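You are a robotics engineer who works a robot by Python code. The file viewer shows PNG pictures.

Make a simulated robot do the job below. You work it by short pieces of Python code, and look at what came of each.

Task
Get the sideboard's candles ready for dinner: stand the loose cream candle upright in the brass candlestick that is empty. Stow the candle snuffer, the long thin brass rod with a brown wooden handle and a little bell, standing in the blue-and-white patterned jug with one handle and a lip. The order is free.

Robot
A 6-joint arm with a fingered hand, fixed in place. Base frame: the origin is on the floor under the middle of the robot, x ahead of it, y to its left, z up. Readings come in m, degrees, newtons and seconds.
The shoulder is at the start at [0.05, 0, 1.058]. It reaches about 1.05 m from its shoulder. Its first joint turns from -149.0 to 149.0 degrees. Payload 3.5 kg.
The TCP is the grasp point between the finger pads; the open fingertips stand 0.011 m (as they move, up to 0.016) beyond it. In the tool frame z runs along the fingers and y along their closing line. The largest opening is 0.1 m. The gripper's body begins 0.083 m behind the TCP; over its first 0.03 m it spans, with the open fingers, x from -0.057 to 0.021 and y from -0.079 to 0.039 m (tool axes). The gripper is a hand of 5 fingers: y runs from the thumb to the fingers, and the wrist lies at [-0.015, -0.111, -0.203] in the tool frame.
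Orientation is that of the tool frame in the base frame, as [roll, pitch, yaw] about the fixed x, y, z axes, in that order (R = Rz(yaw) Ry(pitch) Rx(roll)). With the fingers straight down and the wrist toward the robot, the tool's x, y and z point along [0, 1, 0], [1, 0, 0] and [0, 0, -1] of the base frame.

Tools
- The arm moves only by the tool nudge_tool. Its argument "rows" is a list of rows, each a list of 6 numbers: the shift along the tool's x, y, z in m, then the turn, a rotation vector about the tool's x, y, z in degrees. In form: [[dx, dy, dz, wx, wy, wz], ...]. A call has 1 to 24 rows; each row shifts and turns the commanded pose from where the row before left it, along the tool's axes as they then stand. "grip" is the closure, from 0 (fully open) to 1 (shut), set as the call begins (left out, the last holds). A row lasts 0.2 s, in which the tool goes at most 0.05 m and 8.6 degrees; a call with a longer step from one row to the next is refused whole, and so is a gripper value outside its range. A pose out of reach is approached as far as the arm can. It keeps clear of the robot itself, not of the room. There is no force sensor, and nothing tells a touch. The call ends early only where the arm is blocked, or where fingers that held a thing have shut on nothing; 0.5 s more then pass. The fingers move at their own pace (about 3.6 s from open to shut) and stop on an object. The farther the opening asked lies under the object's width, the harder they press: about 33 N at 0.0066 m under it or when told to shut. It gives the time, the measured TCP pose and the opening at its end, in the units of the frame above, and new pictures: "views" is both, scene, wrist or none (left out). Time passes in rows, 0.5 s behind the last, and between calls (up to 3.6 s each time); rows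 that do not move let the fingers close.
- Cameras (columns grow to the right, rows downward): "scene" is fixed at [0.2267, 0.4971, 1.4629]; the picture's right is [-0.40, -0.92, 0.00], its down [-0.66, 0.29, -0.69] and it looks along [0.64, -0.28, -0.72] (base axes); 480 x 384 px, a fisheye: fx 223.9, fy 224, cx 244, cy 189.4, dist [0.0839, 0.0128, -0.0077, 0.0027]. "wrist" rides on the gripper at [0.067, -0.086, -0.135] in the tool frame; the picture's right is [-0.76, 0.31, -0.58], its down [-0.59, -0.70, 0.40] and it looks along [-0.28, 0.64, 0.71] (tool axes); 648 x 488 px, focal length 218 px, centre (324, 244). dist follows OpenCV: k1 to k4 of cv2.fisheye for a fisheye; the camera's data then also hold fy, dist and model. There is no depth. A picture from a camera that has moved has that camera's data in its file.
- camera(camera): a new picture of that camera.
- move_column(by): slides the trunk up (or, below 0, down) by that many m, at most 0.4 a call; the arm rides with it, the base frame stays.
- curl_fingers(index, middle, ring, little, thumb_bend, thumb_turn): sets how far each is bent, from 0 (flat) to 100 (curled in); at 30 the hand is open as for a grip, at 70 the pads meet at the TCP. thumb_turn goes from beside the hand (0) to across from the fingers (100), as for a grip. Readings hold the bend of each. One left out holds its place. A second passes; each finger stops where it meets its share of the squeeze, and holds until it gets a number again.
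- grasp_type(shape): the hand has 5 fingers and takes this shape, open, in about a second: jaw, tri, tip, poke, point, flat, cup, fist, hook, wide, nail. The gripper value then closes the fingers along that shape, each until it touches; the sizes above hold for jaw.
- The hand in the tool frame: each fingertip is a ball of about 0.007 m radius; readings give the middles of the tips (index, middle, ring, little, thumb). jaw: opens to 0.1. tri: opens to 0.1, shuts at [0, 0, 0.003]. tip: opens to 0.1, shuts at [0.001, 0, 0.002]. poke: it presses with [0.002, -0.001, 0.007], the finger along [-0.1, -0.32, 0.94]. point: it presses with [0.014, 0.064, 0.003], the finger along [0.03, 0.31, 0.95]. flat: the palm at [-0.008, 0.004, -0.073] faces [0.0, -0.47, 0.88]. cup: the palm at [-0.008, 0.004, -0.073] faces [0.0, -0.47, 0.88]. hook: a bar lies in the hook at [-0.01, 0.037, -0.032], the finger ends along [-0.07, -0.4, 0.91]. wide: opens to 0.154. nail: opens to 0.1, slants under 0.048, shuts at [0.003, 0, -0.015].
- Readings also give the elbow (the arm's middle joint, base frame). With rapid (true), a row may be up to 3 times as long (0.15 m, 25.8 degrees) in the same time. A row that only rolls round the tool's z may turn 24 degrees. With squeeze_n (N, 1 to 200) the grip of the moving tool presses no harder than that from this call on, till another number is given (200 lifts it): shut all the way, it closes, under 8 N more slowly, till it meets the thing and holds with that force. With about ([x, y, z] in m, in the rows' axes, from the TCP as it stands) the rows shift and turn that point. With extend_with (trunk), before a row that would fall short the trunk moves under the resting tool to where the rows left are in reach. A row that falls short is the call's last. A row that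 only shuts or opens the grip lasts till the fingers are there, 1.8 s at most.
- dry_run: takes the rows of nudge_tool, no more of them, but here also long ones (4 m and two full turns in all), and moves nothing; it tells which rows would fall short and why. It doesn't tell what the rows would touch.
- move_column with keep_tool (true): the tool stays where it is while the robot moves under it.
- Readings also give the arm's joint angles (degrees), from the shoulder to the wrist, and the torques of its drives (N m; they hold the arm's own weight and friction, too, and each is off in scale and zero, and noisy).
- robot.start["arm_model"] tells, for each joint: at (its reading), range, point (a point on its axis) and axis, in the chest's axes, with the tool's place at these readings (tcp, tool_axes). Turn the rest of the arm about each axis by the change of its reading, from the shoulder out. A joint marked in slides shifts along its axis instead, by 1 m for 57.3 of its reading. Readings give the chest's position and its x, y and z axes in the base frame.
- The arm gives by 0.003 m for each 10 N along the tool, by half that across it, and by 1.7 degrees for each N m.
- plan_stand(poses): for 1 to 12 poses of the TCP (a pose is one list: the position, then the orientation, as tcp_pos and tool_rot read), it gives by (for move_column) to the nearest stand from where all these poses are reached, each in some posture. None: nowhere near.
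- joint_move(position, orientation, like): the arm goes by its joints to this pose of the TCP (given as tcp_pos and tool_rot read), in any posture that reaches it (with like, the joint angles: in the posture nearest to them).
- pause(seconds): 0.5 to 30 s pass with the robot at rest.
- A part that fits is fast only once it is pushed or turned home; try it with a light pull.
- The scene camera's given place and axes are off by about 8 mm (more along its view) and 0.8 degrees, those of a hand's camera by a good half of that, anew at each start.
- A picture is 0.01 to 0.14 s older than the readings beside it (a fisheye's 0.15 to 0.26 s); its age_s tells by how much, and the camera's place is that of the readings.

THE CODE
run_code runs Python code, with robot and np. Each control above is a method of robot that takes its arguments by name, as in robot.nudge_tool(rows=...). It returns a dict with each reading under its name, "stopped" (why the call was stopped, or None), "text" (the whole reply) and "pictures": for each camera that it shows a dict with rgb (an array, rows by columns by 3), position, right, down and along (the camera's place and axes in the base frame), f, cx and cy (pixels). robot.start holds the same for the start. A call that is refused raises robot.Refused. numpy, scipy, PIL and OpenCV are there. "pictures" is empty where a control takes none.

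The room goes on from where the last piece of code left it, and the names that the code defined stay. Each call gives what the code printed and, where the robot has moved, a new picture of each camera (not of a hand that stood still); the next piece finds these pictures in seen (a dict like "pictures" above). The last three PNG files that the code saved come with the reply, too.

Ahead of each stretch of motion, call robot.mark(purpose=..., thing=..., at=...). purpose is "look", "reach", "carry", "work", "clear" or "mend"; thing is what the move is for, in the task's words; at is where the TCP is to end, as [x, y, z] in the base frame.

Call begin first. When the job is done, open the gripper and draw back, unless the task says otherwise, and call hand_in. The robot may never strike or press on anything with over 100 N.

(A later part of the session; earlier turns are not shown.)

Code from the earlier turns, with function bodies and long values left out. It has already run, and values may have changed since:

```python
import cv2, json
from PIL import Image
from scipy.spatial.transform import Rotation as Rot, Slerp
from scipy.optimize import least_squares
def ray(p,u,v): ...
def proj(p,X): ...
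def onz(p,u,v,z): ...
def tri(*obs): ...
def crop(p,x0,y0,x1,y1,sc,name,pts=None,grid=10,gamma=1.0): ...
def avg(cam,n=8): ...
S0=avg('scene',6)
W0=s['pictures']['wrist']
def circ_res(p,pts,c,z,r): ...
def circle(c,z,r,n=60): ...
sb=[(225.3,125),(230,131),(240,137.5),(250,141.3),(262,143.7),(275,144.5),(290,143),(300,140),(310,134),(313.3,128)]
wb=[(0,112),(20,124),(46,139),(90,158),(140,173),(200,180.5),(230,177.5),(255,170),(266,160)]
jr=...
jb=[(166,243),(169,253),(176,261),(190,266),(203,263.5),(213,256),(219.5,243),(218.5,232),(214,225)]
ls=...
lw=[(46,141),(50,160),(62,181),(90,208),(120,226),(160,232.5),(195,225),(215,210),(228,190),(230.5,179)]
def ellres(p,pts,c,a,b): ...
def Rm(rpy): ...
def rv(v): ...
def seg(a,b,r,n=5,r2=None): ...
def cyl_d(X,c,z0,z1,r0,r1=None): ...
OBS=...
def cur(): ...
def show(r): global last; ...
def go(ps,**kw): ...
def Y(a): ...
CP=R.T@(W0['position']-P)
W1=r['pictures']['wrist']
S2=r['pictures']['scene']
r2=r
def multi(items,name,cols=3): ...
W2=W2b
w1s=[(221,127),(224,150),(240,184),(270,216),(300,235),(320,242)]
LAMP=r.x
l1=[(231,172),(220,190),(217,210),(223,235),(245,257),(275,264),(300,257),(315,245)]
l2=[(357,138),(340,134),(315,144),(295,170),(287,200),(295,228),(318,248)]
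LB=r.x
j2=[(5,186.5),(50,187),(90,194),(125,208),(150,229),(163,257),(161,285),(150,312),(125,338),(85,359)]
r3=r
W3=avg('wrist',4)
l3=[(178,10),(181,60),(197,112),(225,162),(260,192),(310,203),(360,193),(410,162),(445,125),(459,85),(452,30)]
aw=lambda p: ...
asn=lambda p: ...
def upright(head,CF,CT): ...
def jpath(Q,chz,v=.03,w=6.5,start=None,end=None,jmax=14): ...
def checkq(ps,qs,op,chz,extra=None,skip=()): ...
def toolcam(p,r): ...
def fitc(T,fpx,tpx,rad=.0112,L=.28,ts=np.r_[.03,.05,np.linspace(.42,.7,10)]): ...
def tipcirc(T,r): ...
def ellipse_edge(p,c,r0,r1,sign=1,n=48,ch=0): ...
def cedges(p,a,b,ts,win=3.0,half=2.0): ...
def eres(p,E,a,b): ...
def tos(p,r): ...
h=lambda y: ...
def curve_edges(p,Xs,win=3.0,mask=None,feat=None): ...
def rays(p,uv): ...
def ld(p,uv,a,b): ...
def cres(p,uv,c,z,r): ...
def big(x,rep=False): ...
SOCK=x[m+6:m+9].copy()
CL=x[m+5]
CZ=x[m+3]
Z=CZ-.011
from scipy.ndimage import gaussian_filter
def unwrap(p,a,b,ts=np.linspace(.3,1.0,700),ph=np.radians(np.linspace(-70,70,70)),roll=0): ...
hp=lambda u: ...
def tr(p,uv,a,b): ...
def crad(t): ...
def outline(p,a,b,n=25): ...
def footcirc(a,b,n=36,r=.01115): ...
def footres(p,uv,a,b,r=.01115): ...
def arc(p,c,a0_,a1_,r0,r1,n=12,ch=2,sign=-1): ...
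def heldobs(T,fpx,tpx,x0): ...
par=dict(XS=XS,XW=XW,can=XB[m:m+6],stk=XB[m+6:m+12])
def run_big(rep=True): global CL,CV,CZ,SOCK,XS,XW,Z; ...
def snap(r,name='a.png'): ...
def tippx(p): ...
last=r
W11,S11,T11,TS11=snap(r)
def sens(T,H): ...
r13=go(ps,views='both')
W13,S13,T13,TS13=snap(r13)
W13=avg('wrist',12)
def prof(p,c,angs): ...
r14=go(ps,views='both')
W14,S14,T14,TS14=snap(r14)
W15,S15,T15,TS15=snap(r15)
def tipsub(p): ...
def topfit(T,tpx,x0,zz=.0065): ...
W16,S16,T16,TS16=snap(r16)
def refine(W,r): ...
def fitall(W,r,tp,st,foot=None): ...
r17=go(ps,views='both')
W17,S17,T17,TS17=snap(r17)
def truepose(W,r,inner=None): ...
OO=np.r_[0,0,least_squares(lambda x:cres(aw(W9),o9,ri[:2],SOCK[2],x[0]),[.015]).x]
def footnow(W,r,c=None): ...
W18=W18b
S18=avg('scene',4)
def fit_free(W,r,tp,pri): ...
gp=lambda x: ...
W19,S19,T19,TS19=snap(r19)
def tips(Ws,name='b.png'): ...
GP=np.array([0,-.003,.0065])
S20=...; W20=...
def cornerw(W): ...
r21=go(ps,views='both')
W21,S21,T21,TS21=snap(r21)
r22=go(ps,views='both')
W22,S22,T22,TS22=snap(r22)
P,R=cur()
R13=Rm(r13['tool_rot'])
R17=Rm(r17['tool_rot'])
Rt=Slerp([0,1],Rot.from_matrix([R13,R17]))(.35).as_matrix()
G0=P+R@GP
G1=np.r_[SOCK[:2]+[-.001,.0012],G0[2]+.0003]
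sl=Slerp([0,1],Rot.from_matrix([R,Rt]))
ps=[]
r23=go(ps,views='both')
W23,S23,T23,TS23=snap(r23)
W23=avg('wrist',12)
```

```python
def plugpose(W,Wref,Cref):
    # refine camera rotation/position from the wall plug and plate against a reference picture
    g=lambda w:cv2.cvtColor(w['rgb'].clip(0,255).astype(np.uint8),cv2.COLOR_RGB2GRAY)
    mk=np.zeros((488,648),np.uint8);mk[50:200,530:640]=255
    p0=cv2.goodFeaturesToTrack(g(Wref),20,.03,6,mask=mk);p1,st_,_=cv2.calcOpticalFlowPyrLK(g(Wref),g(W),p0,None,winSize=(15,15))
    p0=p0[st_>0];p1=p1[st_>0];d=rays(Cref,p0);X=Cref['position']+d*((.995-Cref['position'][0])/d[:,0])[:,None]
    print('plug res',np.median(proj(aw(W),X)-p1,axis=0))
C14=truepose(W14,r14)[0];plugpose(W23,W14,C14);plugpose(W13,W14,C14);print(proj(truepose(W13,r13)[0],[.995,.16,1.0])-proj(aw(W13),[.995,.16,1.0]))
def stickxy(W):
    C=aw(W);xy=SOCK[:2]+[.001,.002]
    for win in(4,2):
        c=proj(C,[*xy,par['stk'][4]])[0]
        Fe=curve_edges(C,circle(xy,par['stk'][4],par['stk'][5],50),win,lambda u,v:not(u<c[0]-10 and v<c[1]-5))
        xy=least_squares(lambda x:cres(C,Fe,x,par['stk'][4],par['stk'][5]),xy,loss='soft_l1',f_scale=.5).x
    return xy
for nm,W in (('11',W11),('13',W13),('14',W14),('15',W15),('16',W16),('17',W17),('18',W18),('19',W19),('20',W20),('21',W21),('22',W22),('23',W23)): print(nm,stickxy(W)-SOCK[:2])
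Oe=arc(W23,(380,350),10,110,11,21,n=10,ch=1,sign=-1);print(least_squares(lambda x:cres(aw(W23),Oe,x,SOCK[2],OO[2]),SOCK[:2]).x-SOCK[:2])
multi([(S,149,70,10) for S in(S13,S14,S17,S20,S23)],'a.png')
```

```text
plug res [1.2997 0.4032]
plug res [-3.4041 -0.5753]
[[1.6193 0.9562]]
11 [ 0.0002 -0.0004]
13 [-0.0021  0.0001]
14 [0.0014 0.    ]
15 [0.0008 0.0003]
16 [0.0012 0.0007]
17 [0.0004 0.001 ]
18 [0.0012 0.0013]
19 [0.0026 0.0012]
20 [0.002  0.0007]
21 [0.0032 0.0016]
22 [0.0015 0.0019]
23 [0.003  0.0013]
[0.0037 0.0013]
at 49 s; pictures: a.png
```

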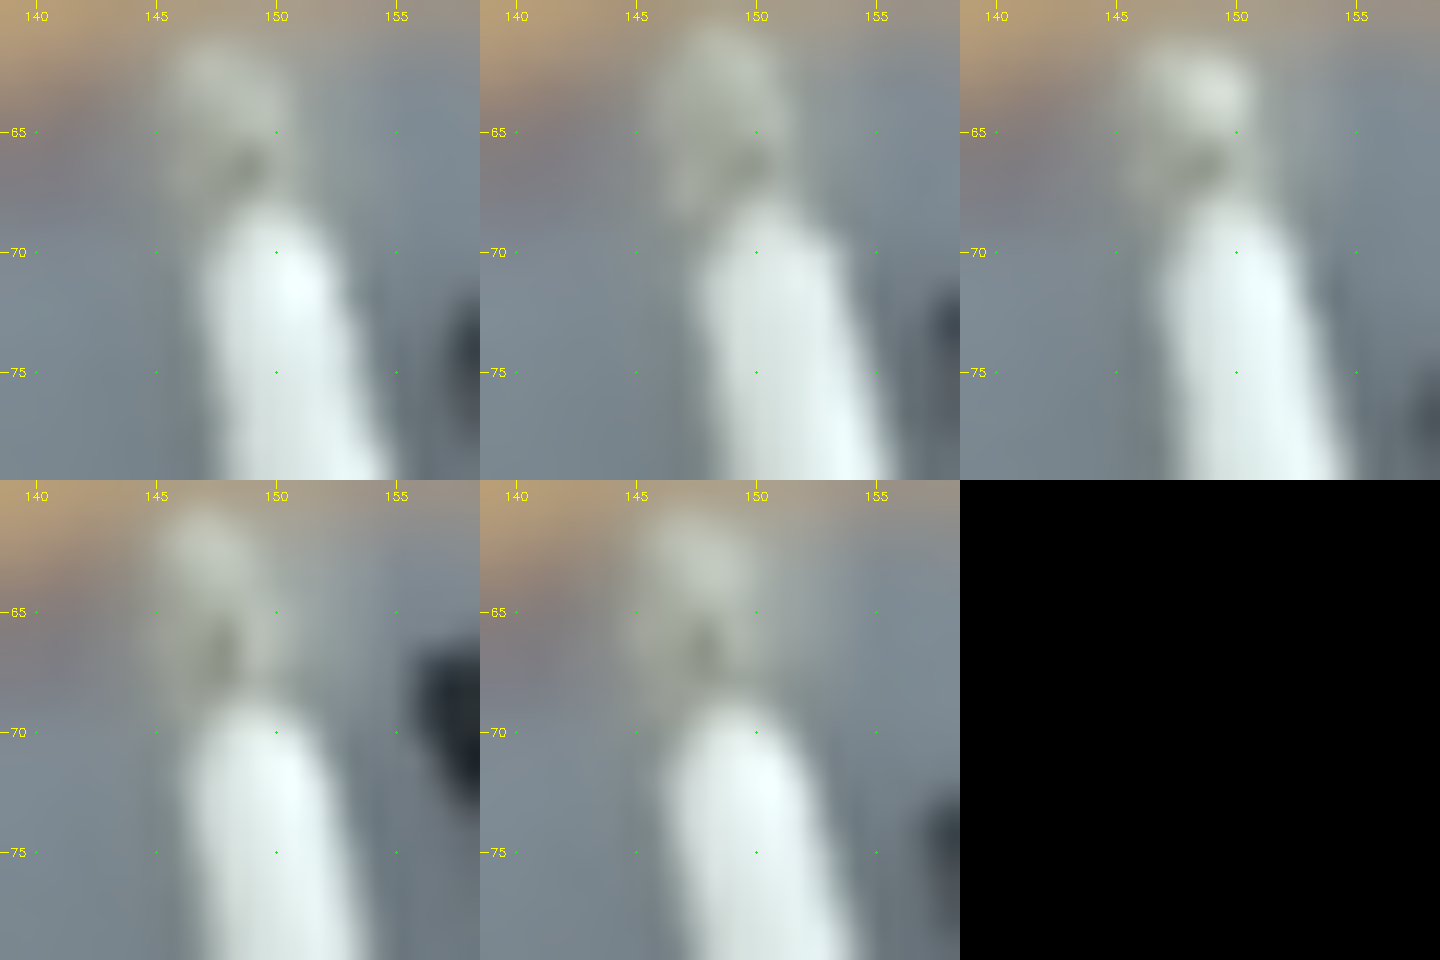

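```python
SOCK0=SOCK.copy();SOCK=SOCK0+[.0023,.0014,0];STK=SOCK[:2].copy()
C,P,R,n=truepose(W23,r23);print(n,P+R@GP-SOCK)
x=fit_free(W23,r23,tipsub(W23),lambda a,b:np.r_[(P+R@a-SOCK)[:2]/.0003,((a+(b-a)*.315)[2]-.006)/.0007]);print(x,gp(x),P+R@x[:3]-SOCK,R@(x[3:]-x[:3])/CL)
d=-(P+R@gp(x)-SOCK);d[2]=-.0005;print(d)
ps=[(P+d*u,R) for u in (0,.2,.5,.8,1)]
r24=go(ps,views='both');W24,S24,T24,TS24=snap(r24);print(tippx(W24))
W24=avg('wrist',12);crop(W24,360,338,410,382,24,'b.png',grid=5,gamma=.9)
```

```text
[ 0.0005  0.0011  0.0001 -0.0009 -0.008  -0.0312] [-0.0068 -0.0004  0.0829]
[-0.0928 -0.007   0.0222  0.1787 -0.0002 -0.029 ] [-0.0073 -0.0049  0.0061] [ 0.     -0.0001 -0.0111] [-0.0975 -0.0045  0.9953]
[ 0.0085  0.0005 -0.0005]
{'stopped': 'stopped in row 4: the held thing left the tool; the commanded pose is now the measured one', 't': 50.4, 'tcp_pos': [0.9546, 0.4727, 1.0964], 'tool_rot': [141.0, -81.4, 86.6], 'opening': 0.0, 'bend': [71.0, 71.0, 70.0, 72.0, 71.0, 100.0], 'joint angles': [-29.9, 86.8, 0.0, 17.9, 87.4, 19.5, -4.7], 'joint torques': [-0.3, 24.07, -0.17, -1.52, -0.53, 0.04, -0.18], 'chest position': [0.0002, 0.0015, 1.1408]}
[[0.0067, 0.0049, 0.0015], [-0.0106, 0.0053, 0.0032], [-0.0271, 0.0078, -0.0001], [-0.0433, 0.006, -0.0127], [-0.0007, -0.0067, 0.0016]]
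None
at 51 s; pictures: scene, wrist, a.png, b.png
```

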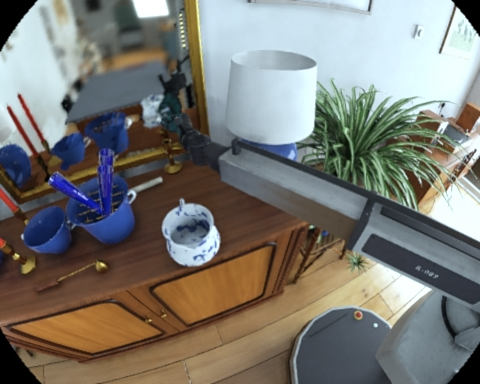

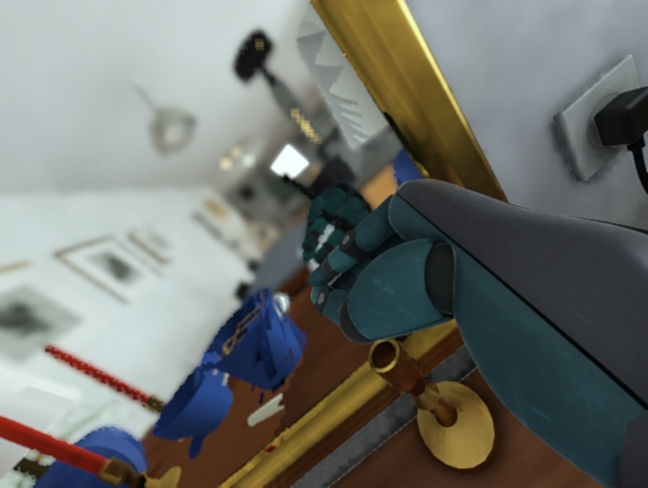

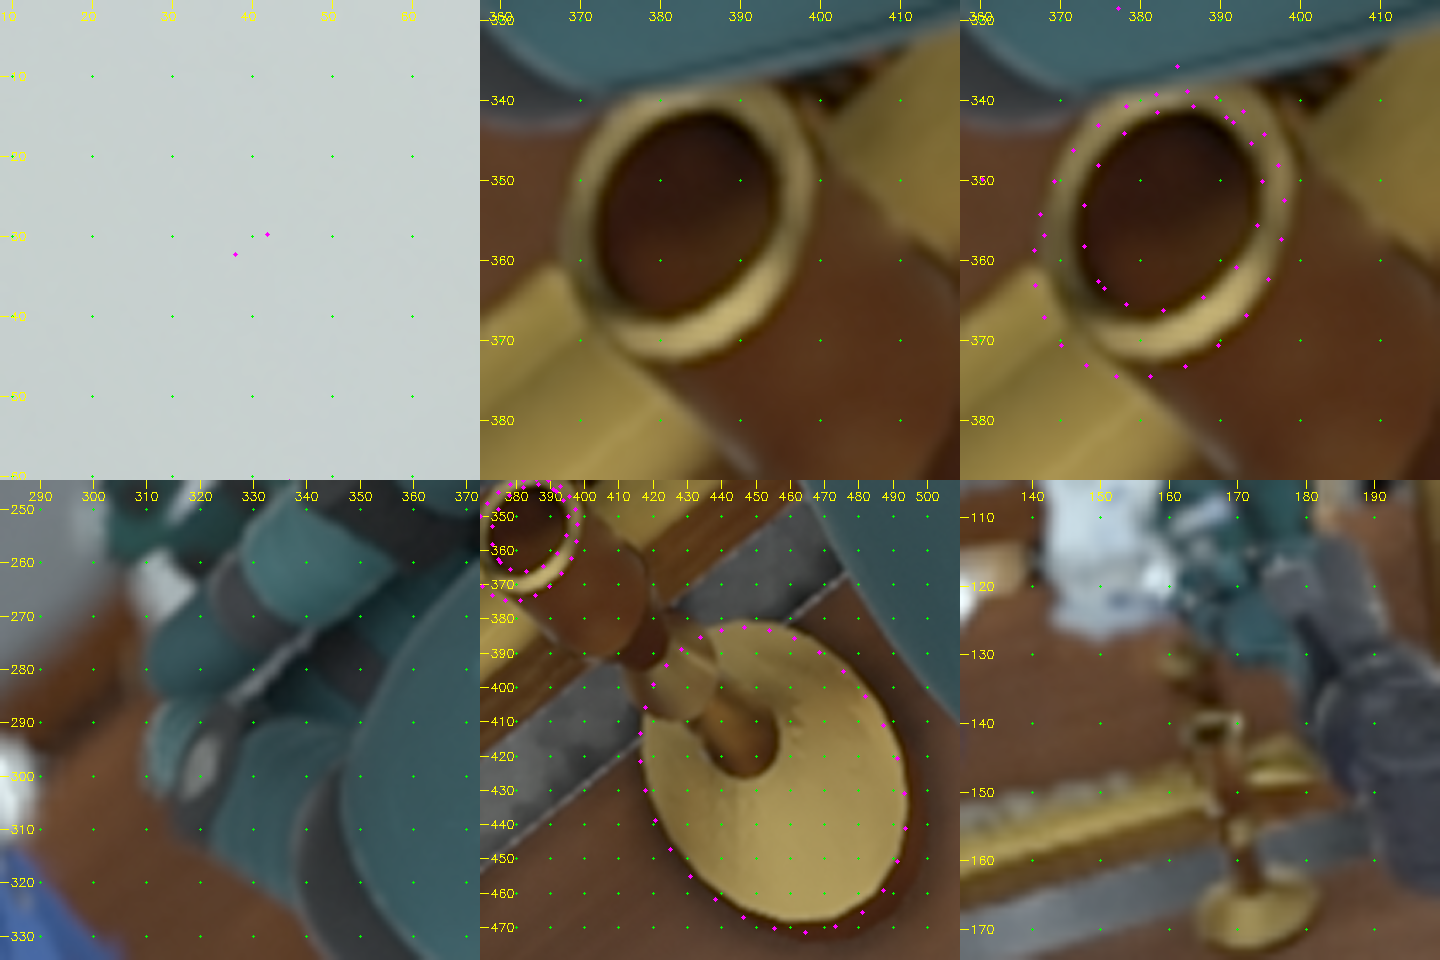

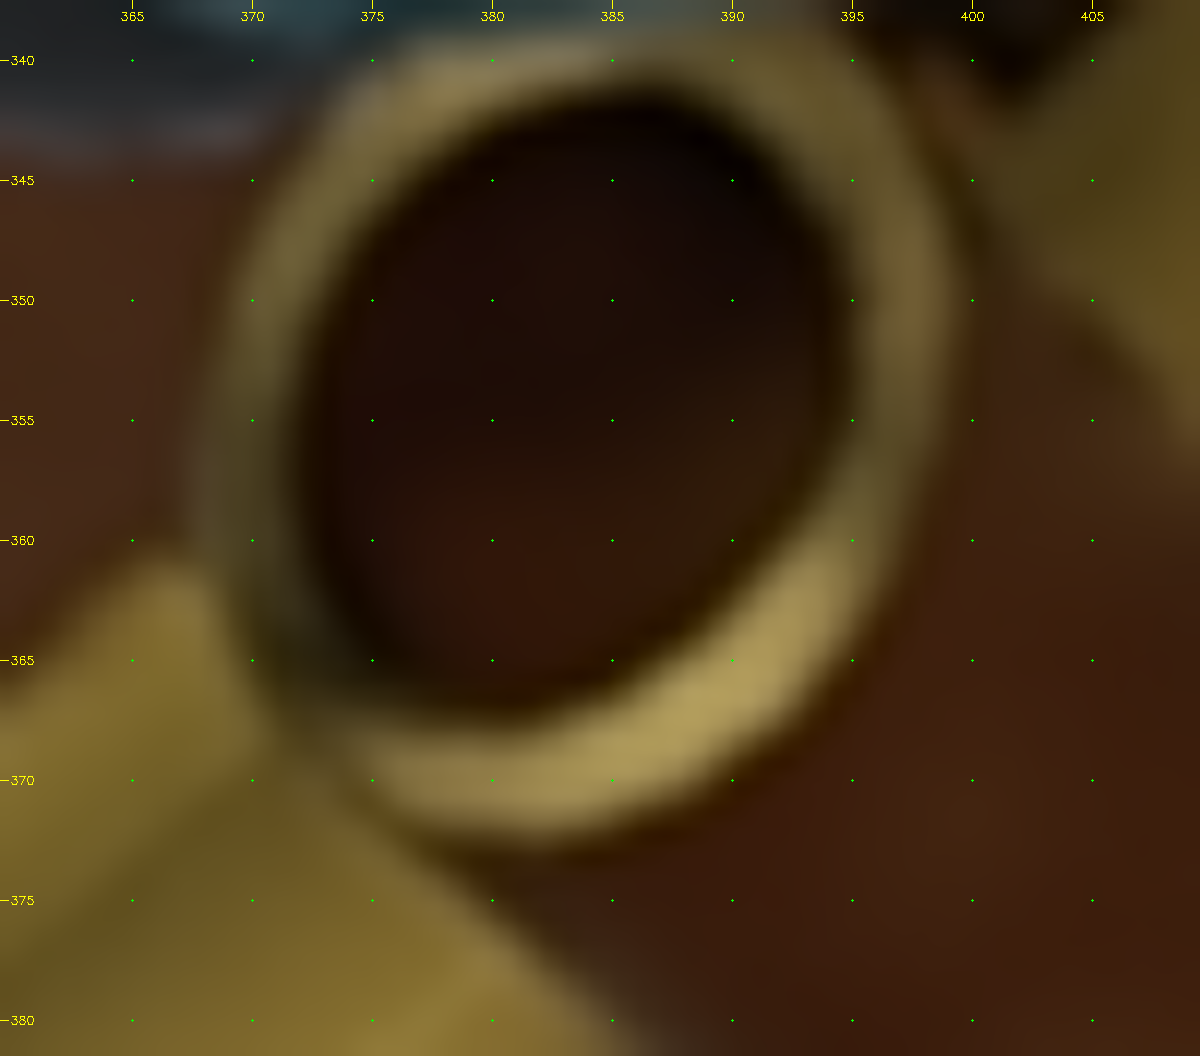

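```python
r=robot.pause(seconds=1.0);show(r);r25=r
S25=avg('scene',6);W25=avg('wrist',6)
crop(S25,40,130,200,260,9,'a.png',gamma=.75)
d=np.abs(S25['rgb']-S23['rgb']).max(2);Image.fromarray((d*4).clip(0,255).astype(np.uint8)).resize((1200,960)).save('b.png')
crop(W25,150,280,420,488,5,'c.png',gamma=.75,grid=20)
print(np.abs(S25['rgb']-S24['rgb'])[170:195,130:165].max())
for u,v in((160.5,179.5),(135,189)): X=onz(asn(S0),u,v,CZ);print(X,np.hypot(X[0]-.05,X[1]))
```

```text
{'stopped': None, 't': 52.0, 'tcp_pos': [0.9546, 0.4727, 1.0964], 'tool_rot': [141.0, -81.4, 86.6], 'opening': 0.0, 'bend': [71.0, 71.0, 71.0, 72.0, 71.0, 100.0], 'joint angles': [-29.9, 86.8, 0.0, 17.9, 87.4, 19.5, -4.7], 'joint torques': [-0.21, 23.79, -0.4, -1.71, -0.54, 0.05, -0.25], 'chest position': [0.0002, 0.0015, 1.1409]}
30.666656
[0.8969 0.5376 0.8946] 1.0030992729697383
[0.8866 0.6391 0.8946] 1.052788397253141
at 52 s; pictures: scene, wrist, a.png, b.png, c.png
```

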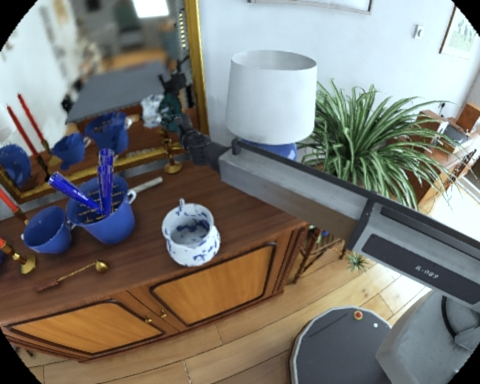

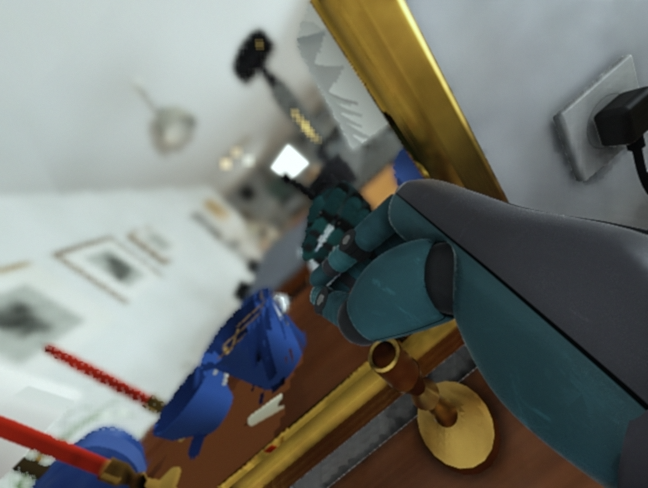

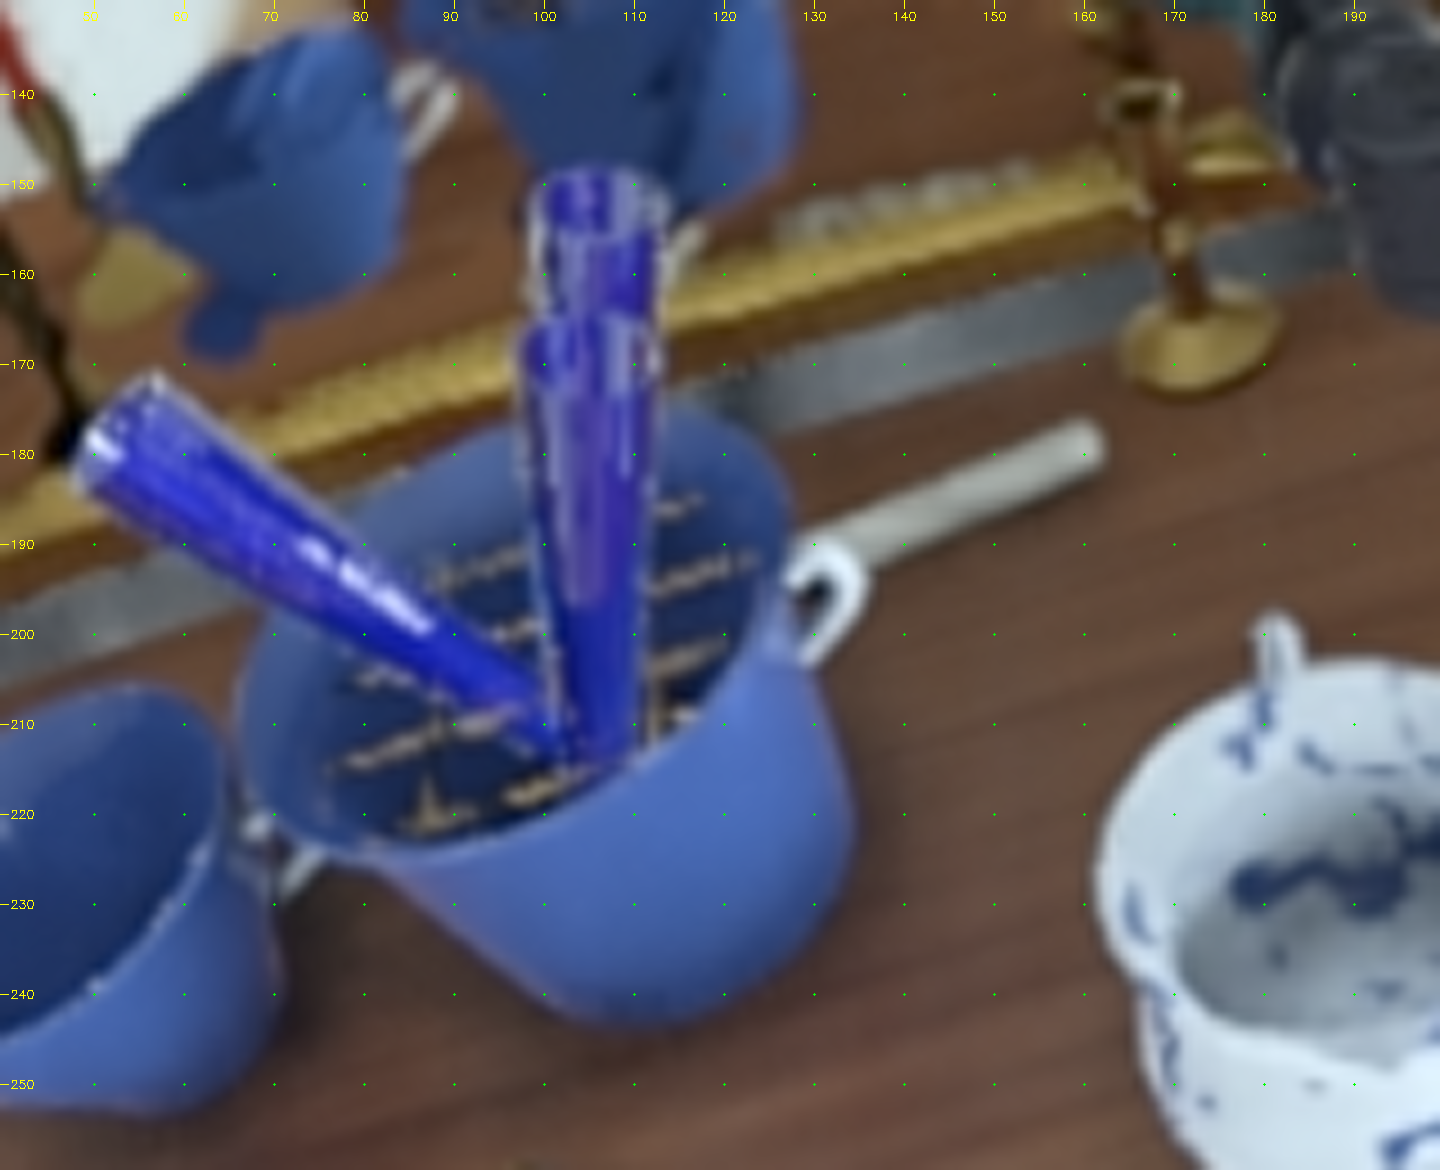

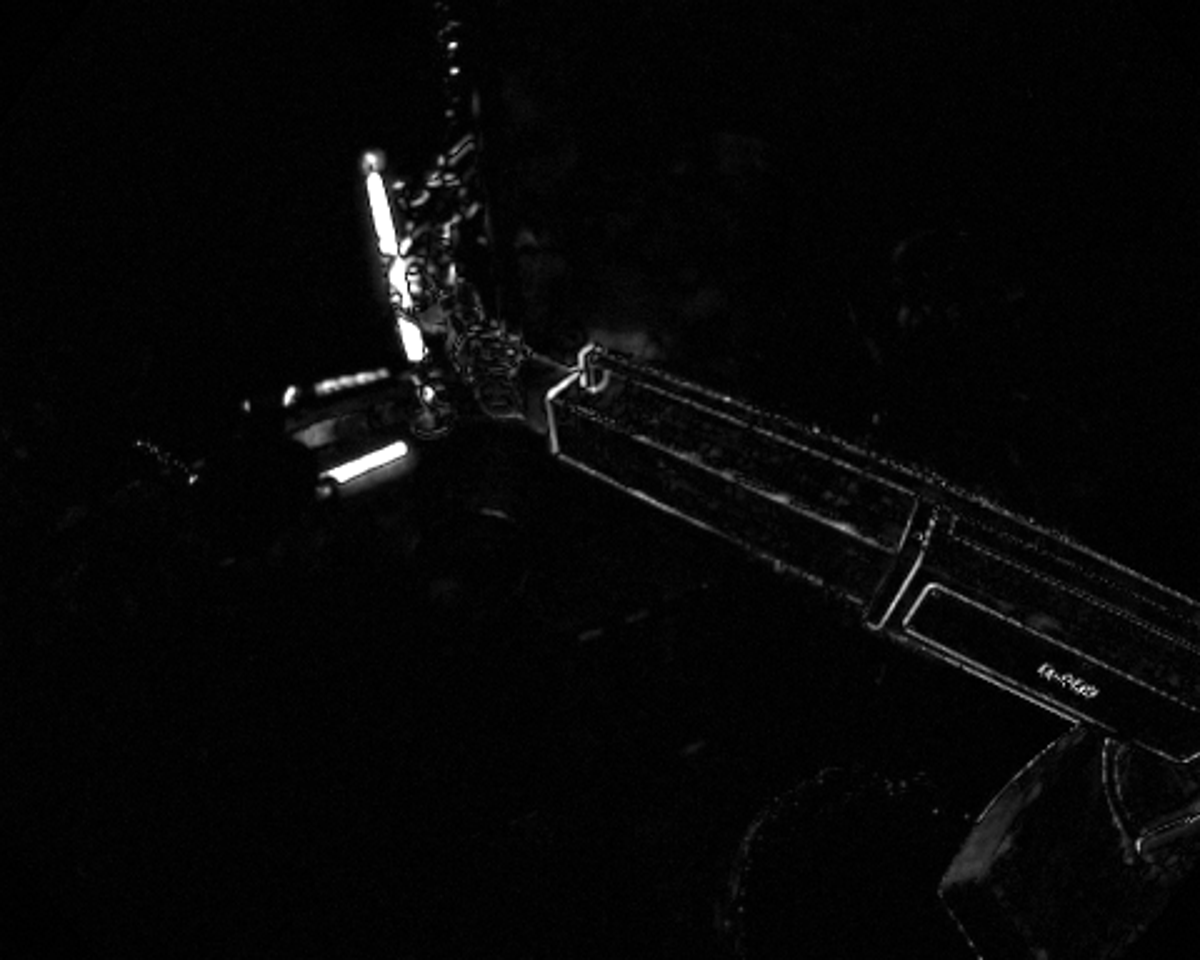

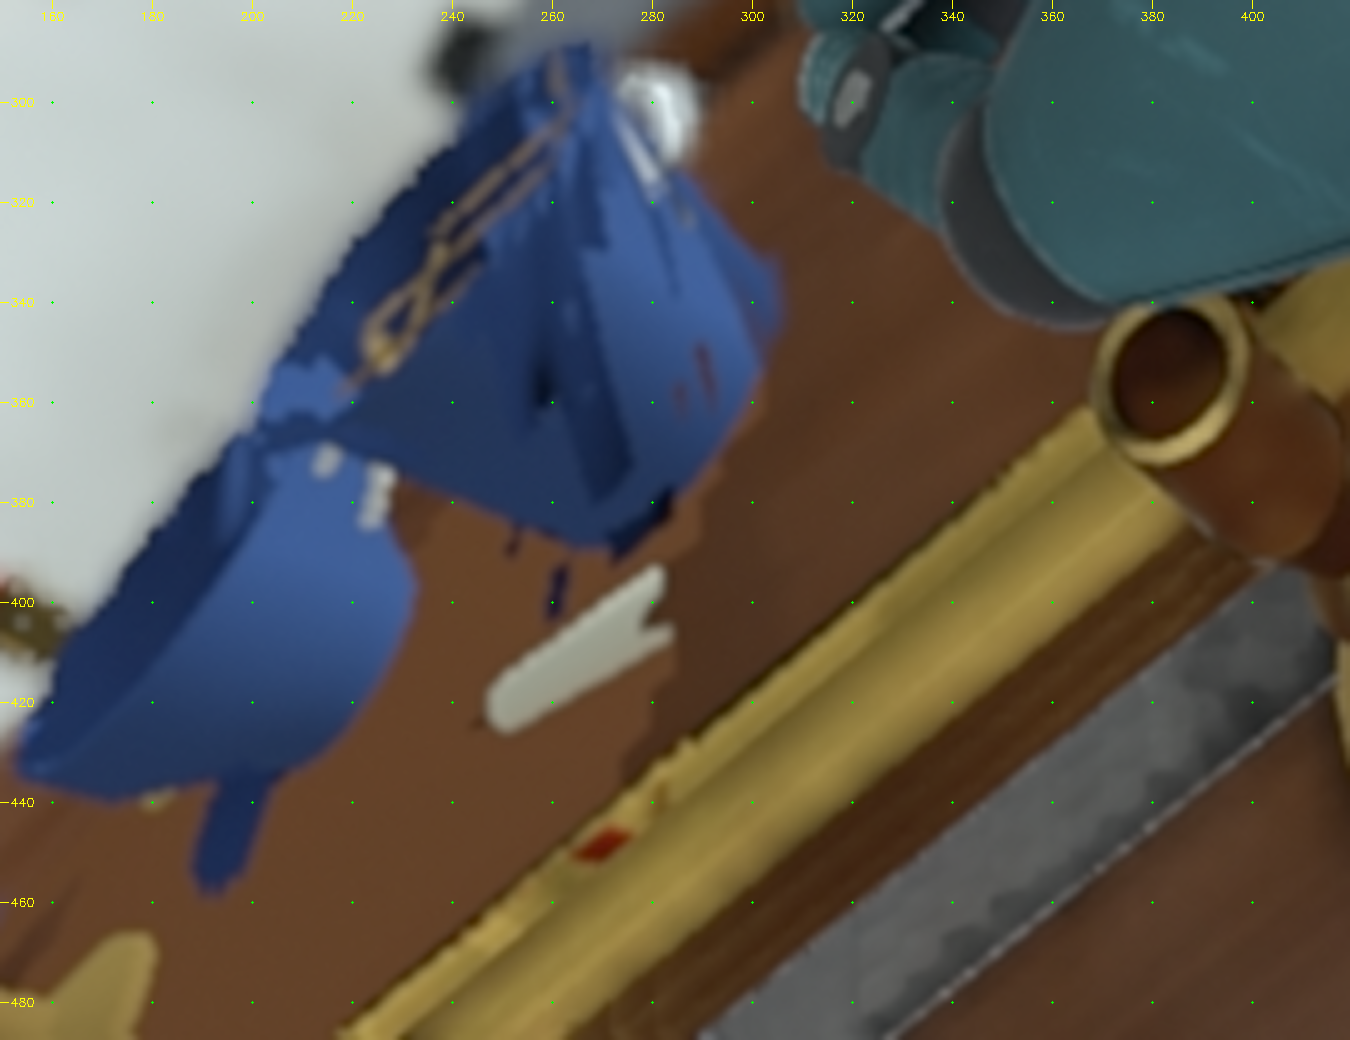

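```python
AS=asn(S0);A1=CV['W1'];A2=CV['W2']
r=least_squares(lambda x:np.r_[circ_res(AS,sb,x[:2],x[2],x[3]),circ_res(CV['W0'],wb,x[:2],x[2],x[3]),circ_res(A1,w1s,x[:2],x[2],x[3]),0.4*np.array(circ_res(AS,[(230.7,59),(240,64.5),(260,68),(280,69.7),(300,69.5),(312,67),(316,63),(310,57.5),(290,51.5),(270,49.5),(250,50.3),(238,53)],x[:2],x[4],x[5]))],LAMP);LAMP=r.x;print('shade',LAMP)
r=least_squares(lambda x:np.concatenate([ellres(CV[c],pp,x[:3],x[3],x[4]) for c,pp in(('S',ls),('W0',lw),('W1',l1),('W2',l2),('W3',l3))]),LB);LB=r.x;print('lamp',LB)
r=least_squares(lambda x:np.r_[circ_res(AS,jr,x[:2],x[2],x[3]),circ_res(A2,j2,x[:2],x[2],x[3])],[.58,.5,1.02,.06]);print('jug',r.x);JUG=r.x[:2];JZ=r.x[2]
print('handle top',tri((AS,181.5,200),(A2,103,170),(A1,20,155)), tri((A2,113,180),(A1,32,168)))
pr=[(66,208),(69,194),(80,185),(93,177.5),(116,174.5),(124,179),(127.5,188),(124,202),(112,214),(96,222),(82,225),(71,221)]
pb=[(134.5,220),(131,233),(122,241),(110,244),(100,241)]
for z in(1.0,1.02,1.04,1.06): print('pot rim',z,least_squares(lambda x:circ_res(AS,pr,x[:2],z,x[2]),[.78,.76,.1]).x)
for z in(.885,.90,.92): print('pot base',z,least_squares(lambda x:circ_res(AS,pb,x[:2],z,x[2]),[.78,.76,.07]).x)
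for z in(1.0,1.02,1.04): print('pot handle',onz(AS,134.5,193,z))
for z in(1.1,1.15,1.2): print('tubes',onz(AS,106,152,z),onz(AS,104.5,168,z),onz(AS,53,176,z))
print('jug belly',least_squares(lambda x:np.r_[circ_res(AS,jb,x[:2],x[2],x[3]),circ_res(A1,[(5,308),(35,291),(60,268),(66,247),(60,228)],x[:2],x[2],x[3])],[.58,.5,.92,.08]).x)
a=onz(AS,161,179,CZ);b=onz(AS,136,188.7,CZ);b=a+(b-a)/np.linalg.norm(b-a)*CL
E=np.array(cedges(asn(S25),a,b,np.linspace(.04,.33,10),win=2,half=1))[:,2:]
r=least_squares(lambda x:np.abs(ld(AS,E,a+[x[0],0,0],b+[x[1],0,0]))-x[2],[0,0,.011]);print(a,b,r.x);FA=a+[r.x[0],0,0];FB=b+[r.x[1],0,0];print(FA,FB,np.degrees(np.arctan2(*(FB-FA)[1::-1])))
# camera body and hand in scene pictures
P2=np.array(r2['tcp_pos']) if isinstance(r2,dict) else None
P2=np.array([0.5505,0.3292,1.0996]);R2=Rm([-179.9,0.2,60.1])
pts=[P2+R2@(CP+d) for d in ([0,0,0],[.02,0,0],[-.02,0,0],[0,.02,0],[0,-.02,0],[0,0,.02],[0,0,-.02])]
multi([(S2,210,158,25,proj(AS,np.array(pts))),(W1,35,180,45),(W2,100,190,45)],'a.png')
```

```text
shade [0.7611 0.1706 1.1279 0.1362 1.3156 0.1116]
lamp [0.76   0.1702 0.9765 0.1069 0.1121]
jug [0.574  0.4917 1.0069 0.067 ]
handle top (array([0.6856, 0.4873, 0.9769]), [0.0011, 0.0008, 0.0006]) (array([0.6865, 0.4824, 0.9594]), [0.002, 0.002])
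pot rim 1.0 [0.7837 0.7416 0.1062]
pot rim 1.02 [0.7595 0.731  0.1016]
pot rim 1.04 [0.7354 0.7204 0.097 ]
pot rim 1.06 [0.7112 0.7097 0.0924]
pot base 0.885 [0.746  0.7248 0.0688]
pot base 0.9 [0.7324 0.7189 0.067 ]
pot base 0.92 [0.7144 0.711  0.0646]
pot handle [0.747  0.6155 1.    ]
pot handle [0.7244 0.6103 1.02  ]
pot handle [0.7019 0.6052 1.04  ]
tubes [0.8507 0.6676 1.1   ] [0.7699 0.6685 1.1   ] [0.8137 0.8375 1.1   ]
tubes [0.7642 0.6439 1.15  ] [0.6946 0.6447 1.15  ] [0.7324 0.7903 1.15  ]
tubes [0.6778 0.6202 1.2   ] [0.6194 0.6209 1.2   ] [0.651  0.7431 1.2   ]
jug belly [0.5758 0.4911 0.9202 0.0765]
[0.8989 0.5353 0.8946] [0.8651 0.8096 0.8946] [ 0.002  -0.0112  0.0104]
[0.9009 0.5353 0.8946] [0.8539 0.8096 0.8946] 99.72011217466743
at 52 s; pictures: a.png
```

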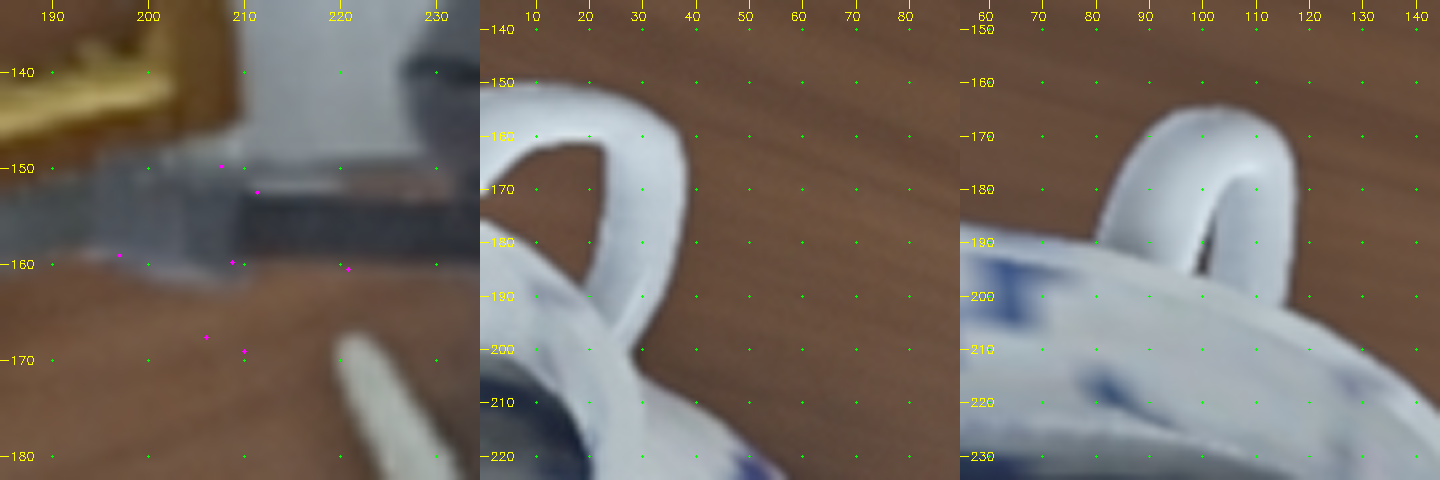

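```python
T3=toolcam(W3,r3)
def onx(T,u,v,x):
    o,d=ray(T,u,v);return o+d*(x-o[0])/d[0]
ims=[]
for W in (W0,W2,W17,W25):
    crop(W,270,170,470,410,3.6,'t.bmp',grid=20,gamma=.6);ims.append(np.array(Image.open('t.bmp')))
Image.fromarray(np.hstack(ims[:2])).save('a.png');Image.fromarray(np.hstack(ims[2:])).save('b.png')
```

```text
at 52 s; pictures: a.png, b.png
```

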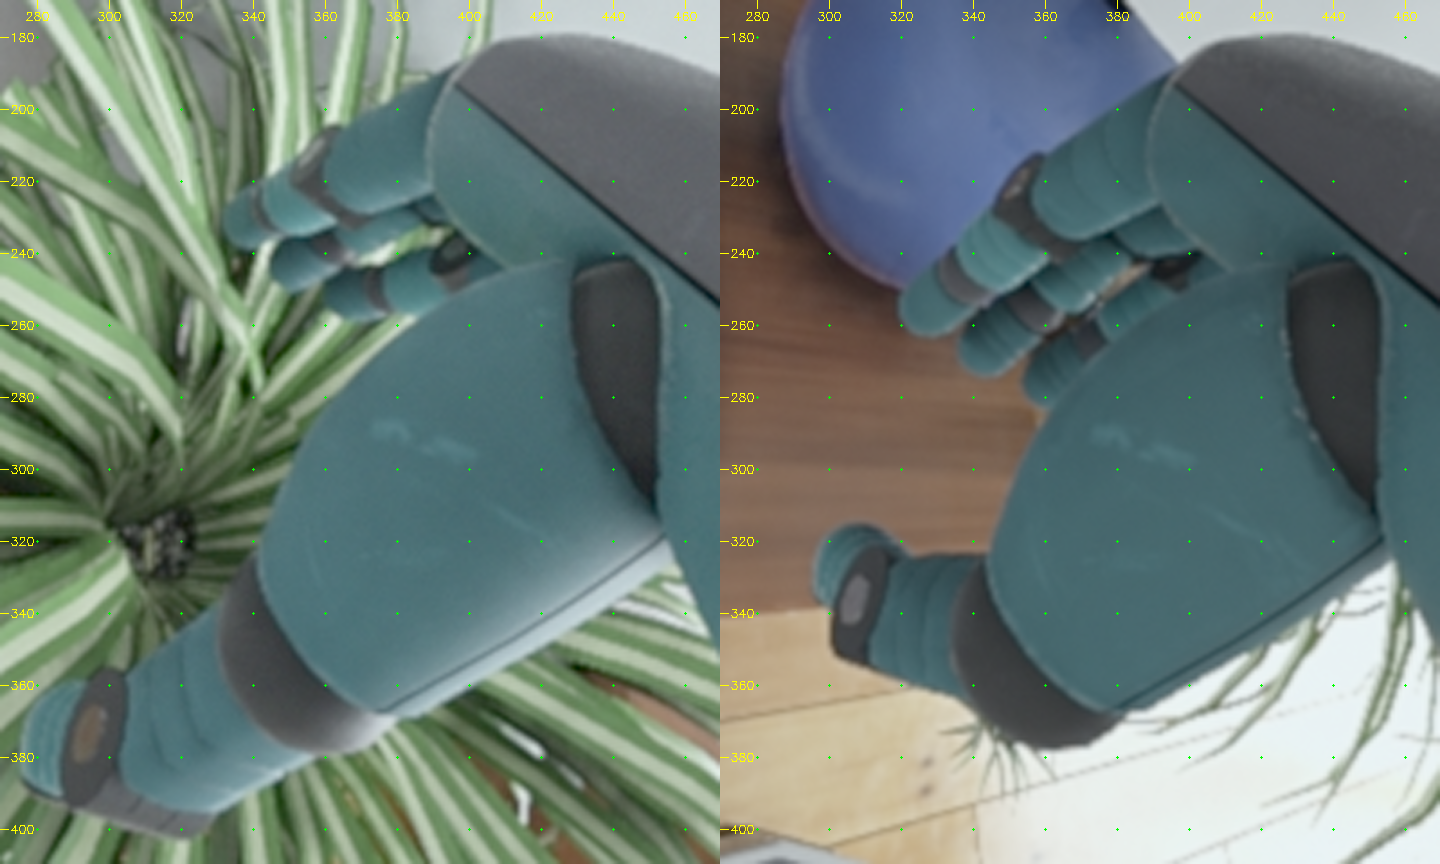

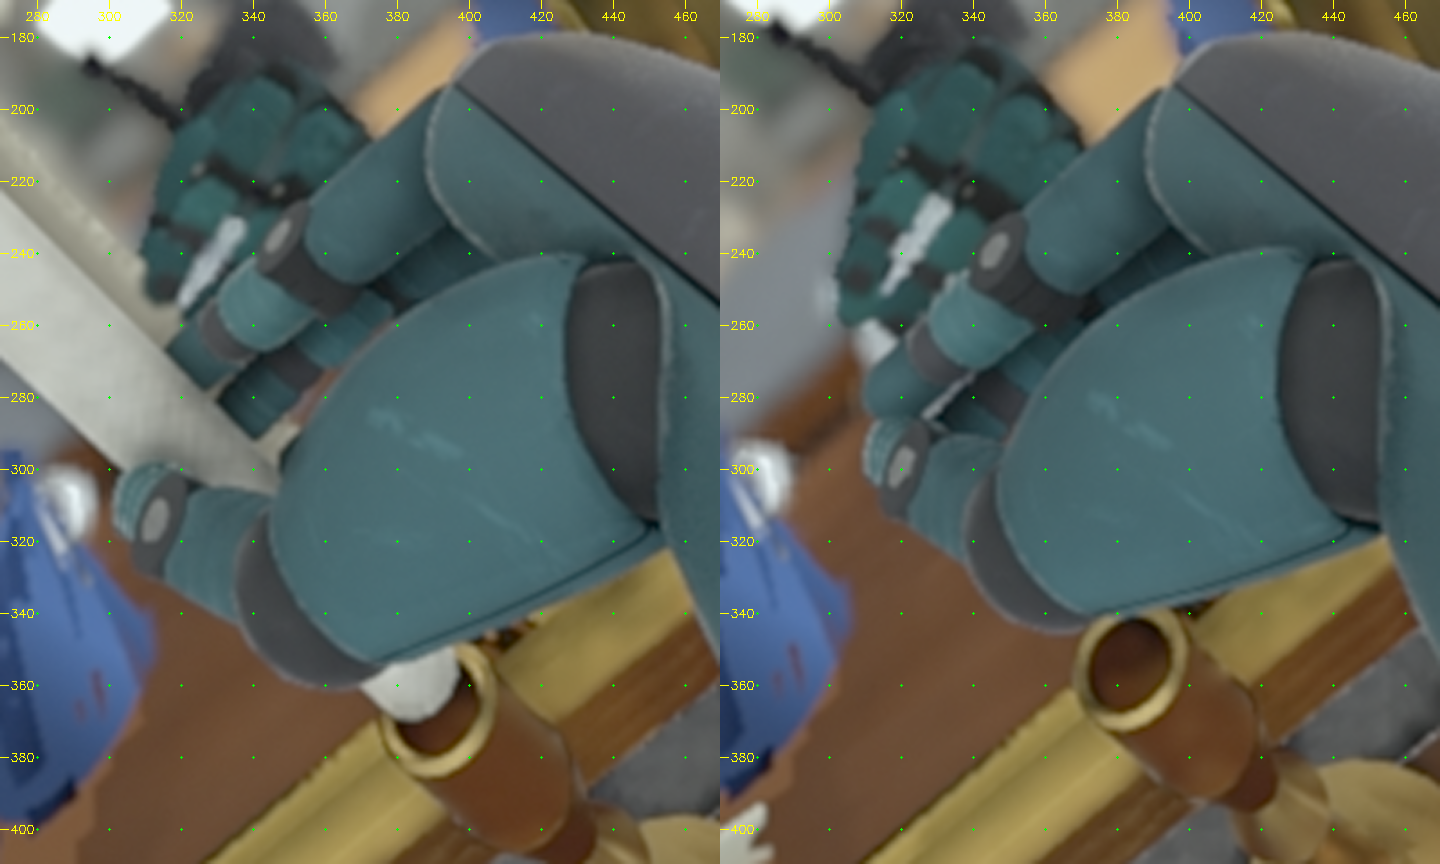

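```python
for nm,pip,dip,ip,tm in (('30',(357,213),(345,226),(295,373),(356,352)),('52',(353,220),(338,246),(307,335),(359,351)),('65',(347,236),(333,262),(313,314),(358,335)),('71',(346,240),(330,268),(320,299),(360,320))):
    print(nm,'PIP',onx(T3,*pip,.018),'DIP',onx(T3,*dip,.0075),'IP',onx(T3,*ip,.0095),'TMCP',onx(T3,*tm,0))
```

```text
30 PIP [ 0.018   0.0381 -0.0389] DIP [ 0.0075  0.056  -0.0073] IP [ 0.0095 -0.06   -0.0189] TMCP [ 0.     -0.0469 -0.047 ]
52 PIP [ 0.018   0.0321 -0.0369] DIP [ 0.0075  0.0314 -0.0086] IP [ 0.0095 -0.0413 -0.0166] TMCP [ 0.     -0.0465 -0.0488]
65 PIP [ 0.018   0.0166 -0.0367] DIP [ 0.0075  0.0143 -0.0104] IP [ 0.0095 -0.0285 -0.0143] TMCP [ 0.     -0.0392 -0.0459]
71 PIP [ 0.018   0.0127 -0.0373] DIP [ 0.0075  0.0092 -0.0094] IP [ 0.0095 -0.0189 -0.0159] TMCP [ 0.     -0.0317 -0.0449]
at 52 s; pictures: none, as the robot has not moved
```

```python
def hand_sph(op):
    if np.isscalar(op): hs=[op/2+.0075]*5
    else: hs=[.057-(b-30)*.00125 for b in op]
    S={};F=[];Tp=[]
    for (xt,xm,zt),h in zip(((.006,.012,.003),(-.011,-.008,.004),(-.028,-.028,.0),(-.043,-.046,-.014)),hs):
        m=(xm,.024,-.074);p=((xt+xm)/2,.012+.55*h,-.037+min(zt,0)*.5);d=(xt,h+.002,zt-.013);t=(xt,h,zt)
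        F+=seg(m,p,.013,4,.009)+seg(p,d,.009,3,.0078);Tp+=seg(d,t,.0075,3,.007)
    h=hs[4];S['fing']=F;S['tips']=Tp;tm=(0,-min(.027+.65*h,.047),-.047);ip=(0,-.013-.85*h,-.016)
    S['thumb']=seg((0,-.035,-.09),tm,.02,4,.013)+seg(tm,ip,.013,3,.009)+seg(ip,(0,-h,.003),.009,3,.0078)
    S['palm']=sum([seg((x,.022,-.078),(x*.8,-.045,-.112),.018,5,.022) for x in(.004,-.018,-.04)],[])
    S['wrist']=seg((-.015,-.055,-.13),(-.015,-.111,-.203),.033,5,.038)+[np.r_[-.015,-.111,-.203,.05]]
    S['cam']=seg((.07,-.094,-.143),(.0,-.075,-.155),.021,5,.01)
    return {k:np.array(v) for k,v in S.items()}
def cap_d(X,a,b,r):
    a=np.array(a);b=np.array(b);t=np.clip((X-a)@(b-a)/((b-a)@(b-a)),0,1);return np.linalg.norm(X-a-t[:,None]*(b-a),axis=1)-r
POT=np.array([.74,.722]);SOCK=SOCK0+[.004,.001,0];STK=SOCK[:2].copy()
OBS['jug']=lambda X:np.minimum.reduce([cyl_d(X,JUG,Z,JZ+.004,.079,.069),cap_d(X,(.64,.489,.99),(.683,.486,.982),.009),cap_d(X,(.689,.485,.97),(.68,.485,.93),.009)])
OBS['pot']=lambda X:np.minimum.reduce([cyl_d(X,POT,Z,1.04,.068,.102),cyl_d(X,POT,1.04,1.19,.06,.125),cap_d(X,(.725,.612,1.015),(.745,.625,.985),.016)])
OBS['wall']=lambda X:.99-X[:,0]
chz=last['chest position'][2]
def fastclear(P,R,op,chz,extra=None,skip=()):
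    Wc=P+R@np.array([-.015,-.111,-.203]);Sh=np.array([.05,.001,chz]);d=Wc-Sh;L=np.linalg.norm(d);d/=L;sd=np.cross([0,0,1],d);sd/=np.linalg.norm(sd);up=np.cross(d,sd)
    S={k:np.c_[v[:,:3]@R.T+P,v[:,3]] for k,v in {**(op if isinstance(op,dict) else hand_sph(op)),**(extra or {})}.items()}
    ts=np.linspace(.1,.4,11)[:,None]
    S['boom']=np.vstack([np.c_[Wc-d*np.linspace(.03,.1,3)[:,None],np.full(3,.04)]]+[np.c_[Wc-d*ts+.035*(a*sd+b*up),np.full(11,.005)] for a,b in((-1,-1),(-1,1),(1,-1),(1,1),(0,-1),(1,0),(-1,0))])
    keys=sum([[k]*len(v) for k,v in S.items()],[]);X=np.vstack(list(S.values()));keys=np.array(keys);out=[]
    for n,f in OBS.items():
        dd=f(X[:,:3])-X[:,3]
        for a,b in skip:
            if b==n: dd[keys==a]=1
        i=dd.argmin();out.append((round(float(dd[i]),4),str(keys[i]),n))
    return sorted(out),L,np.degrees(np.arccos(d@R@np.array([0,.6,.8])))
HS=hand_sph(.045);res=[]
sk=[('tips','top'),('thumb','top'),('fing','top')]
for dr in (55,62,70,77):
    best=[]
    for cx in np.arange(.70,.87,.02):
        for cy in np.arange(.38,.5,.02):
            c,L,a5=fastclear(np.array([cx,cy,.8965]),Y(dr),HS,chz,skip=sk)
            if L<.806: best.append((c[0],round(cx,2),round(cy,2),round(L,3),round(a5)))
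    print(dr,[ (float(b[1]),float(b[2]),b[0][0],b[0][1]) for b in best if b[0][0]>.02 and b[2]>.41])
```

```text
55 [(0.76, 0.42, 0.0266, 'wrist'), (0.78, 0.42, 0.0357, 'wrist'), (0.78, 0.44, 0.0256, 'wrist'), (0.8, 0.42, 0.0469, 'wrist')]
62 [(0.76, 0.42, 0.0307, 'wrist'), (0.78, 0.42, 0.0389, 'wrist'), (0.78, 0.44, 0.0274, 'wrist'), (0.8, 0.42, 0.0491, 'wrist'), (0.8, 0.44, 0.0377, 'cam')]
70 [(0.74, 0.42, 0.0224, 'wrist'), (0.76, 0.42, 0.0342, 'palm'), (0.76, 0.44, 0.0203, 'thumb'), (0.78, 0.42, 0.0422, 'cam'), (0.78, 0.44, 0.0308, 'wrist'), (0.78, 0.46, 0.0216, 'wrist'), (0.8, 0.42, 0.0531, 'cam'), (0.8, 0.44, 0.0417, 'cam'), (0.8, 0.46, 0.0233, 'cam'), (0.82, 0.42, 0.0553, 'boom')]
77 [(0.76, 0.42, 0.0303, 'cam'), (0.76, 0.44, 0.0225, 'thumb'), (0.78, 0.42, 0.0356, 'cam'), (0.78, 0.44, 0.0349, 'wrist'), (0.78, 0.46, 0.0242, 'wrist'), (0.8, 0.42, 0.0445, 'cam'), (0.8, 0.44, 0.0469, 'wrist'), (0.8, 0.46, 0.0303, 'cam'), (0.82, 0.42, 0.0571, 'cam'), (0.82, 0.44, 0.0513, 'cam'), (0.84, 0.42, 0.0563, 'fing')]
at 52 s; pictures: none, as the robot has not moved
```

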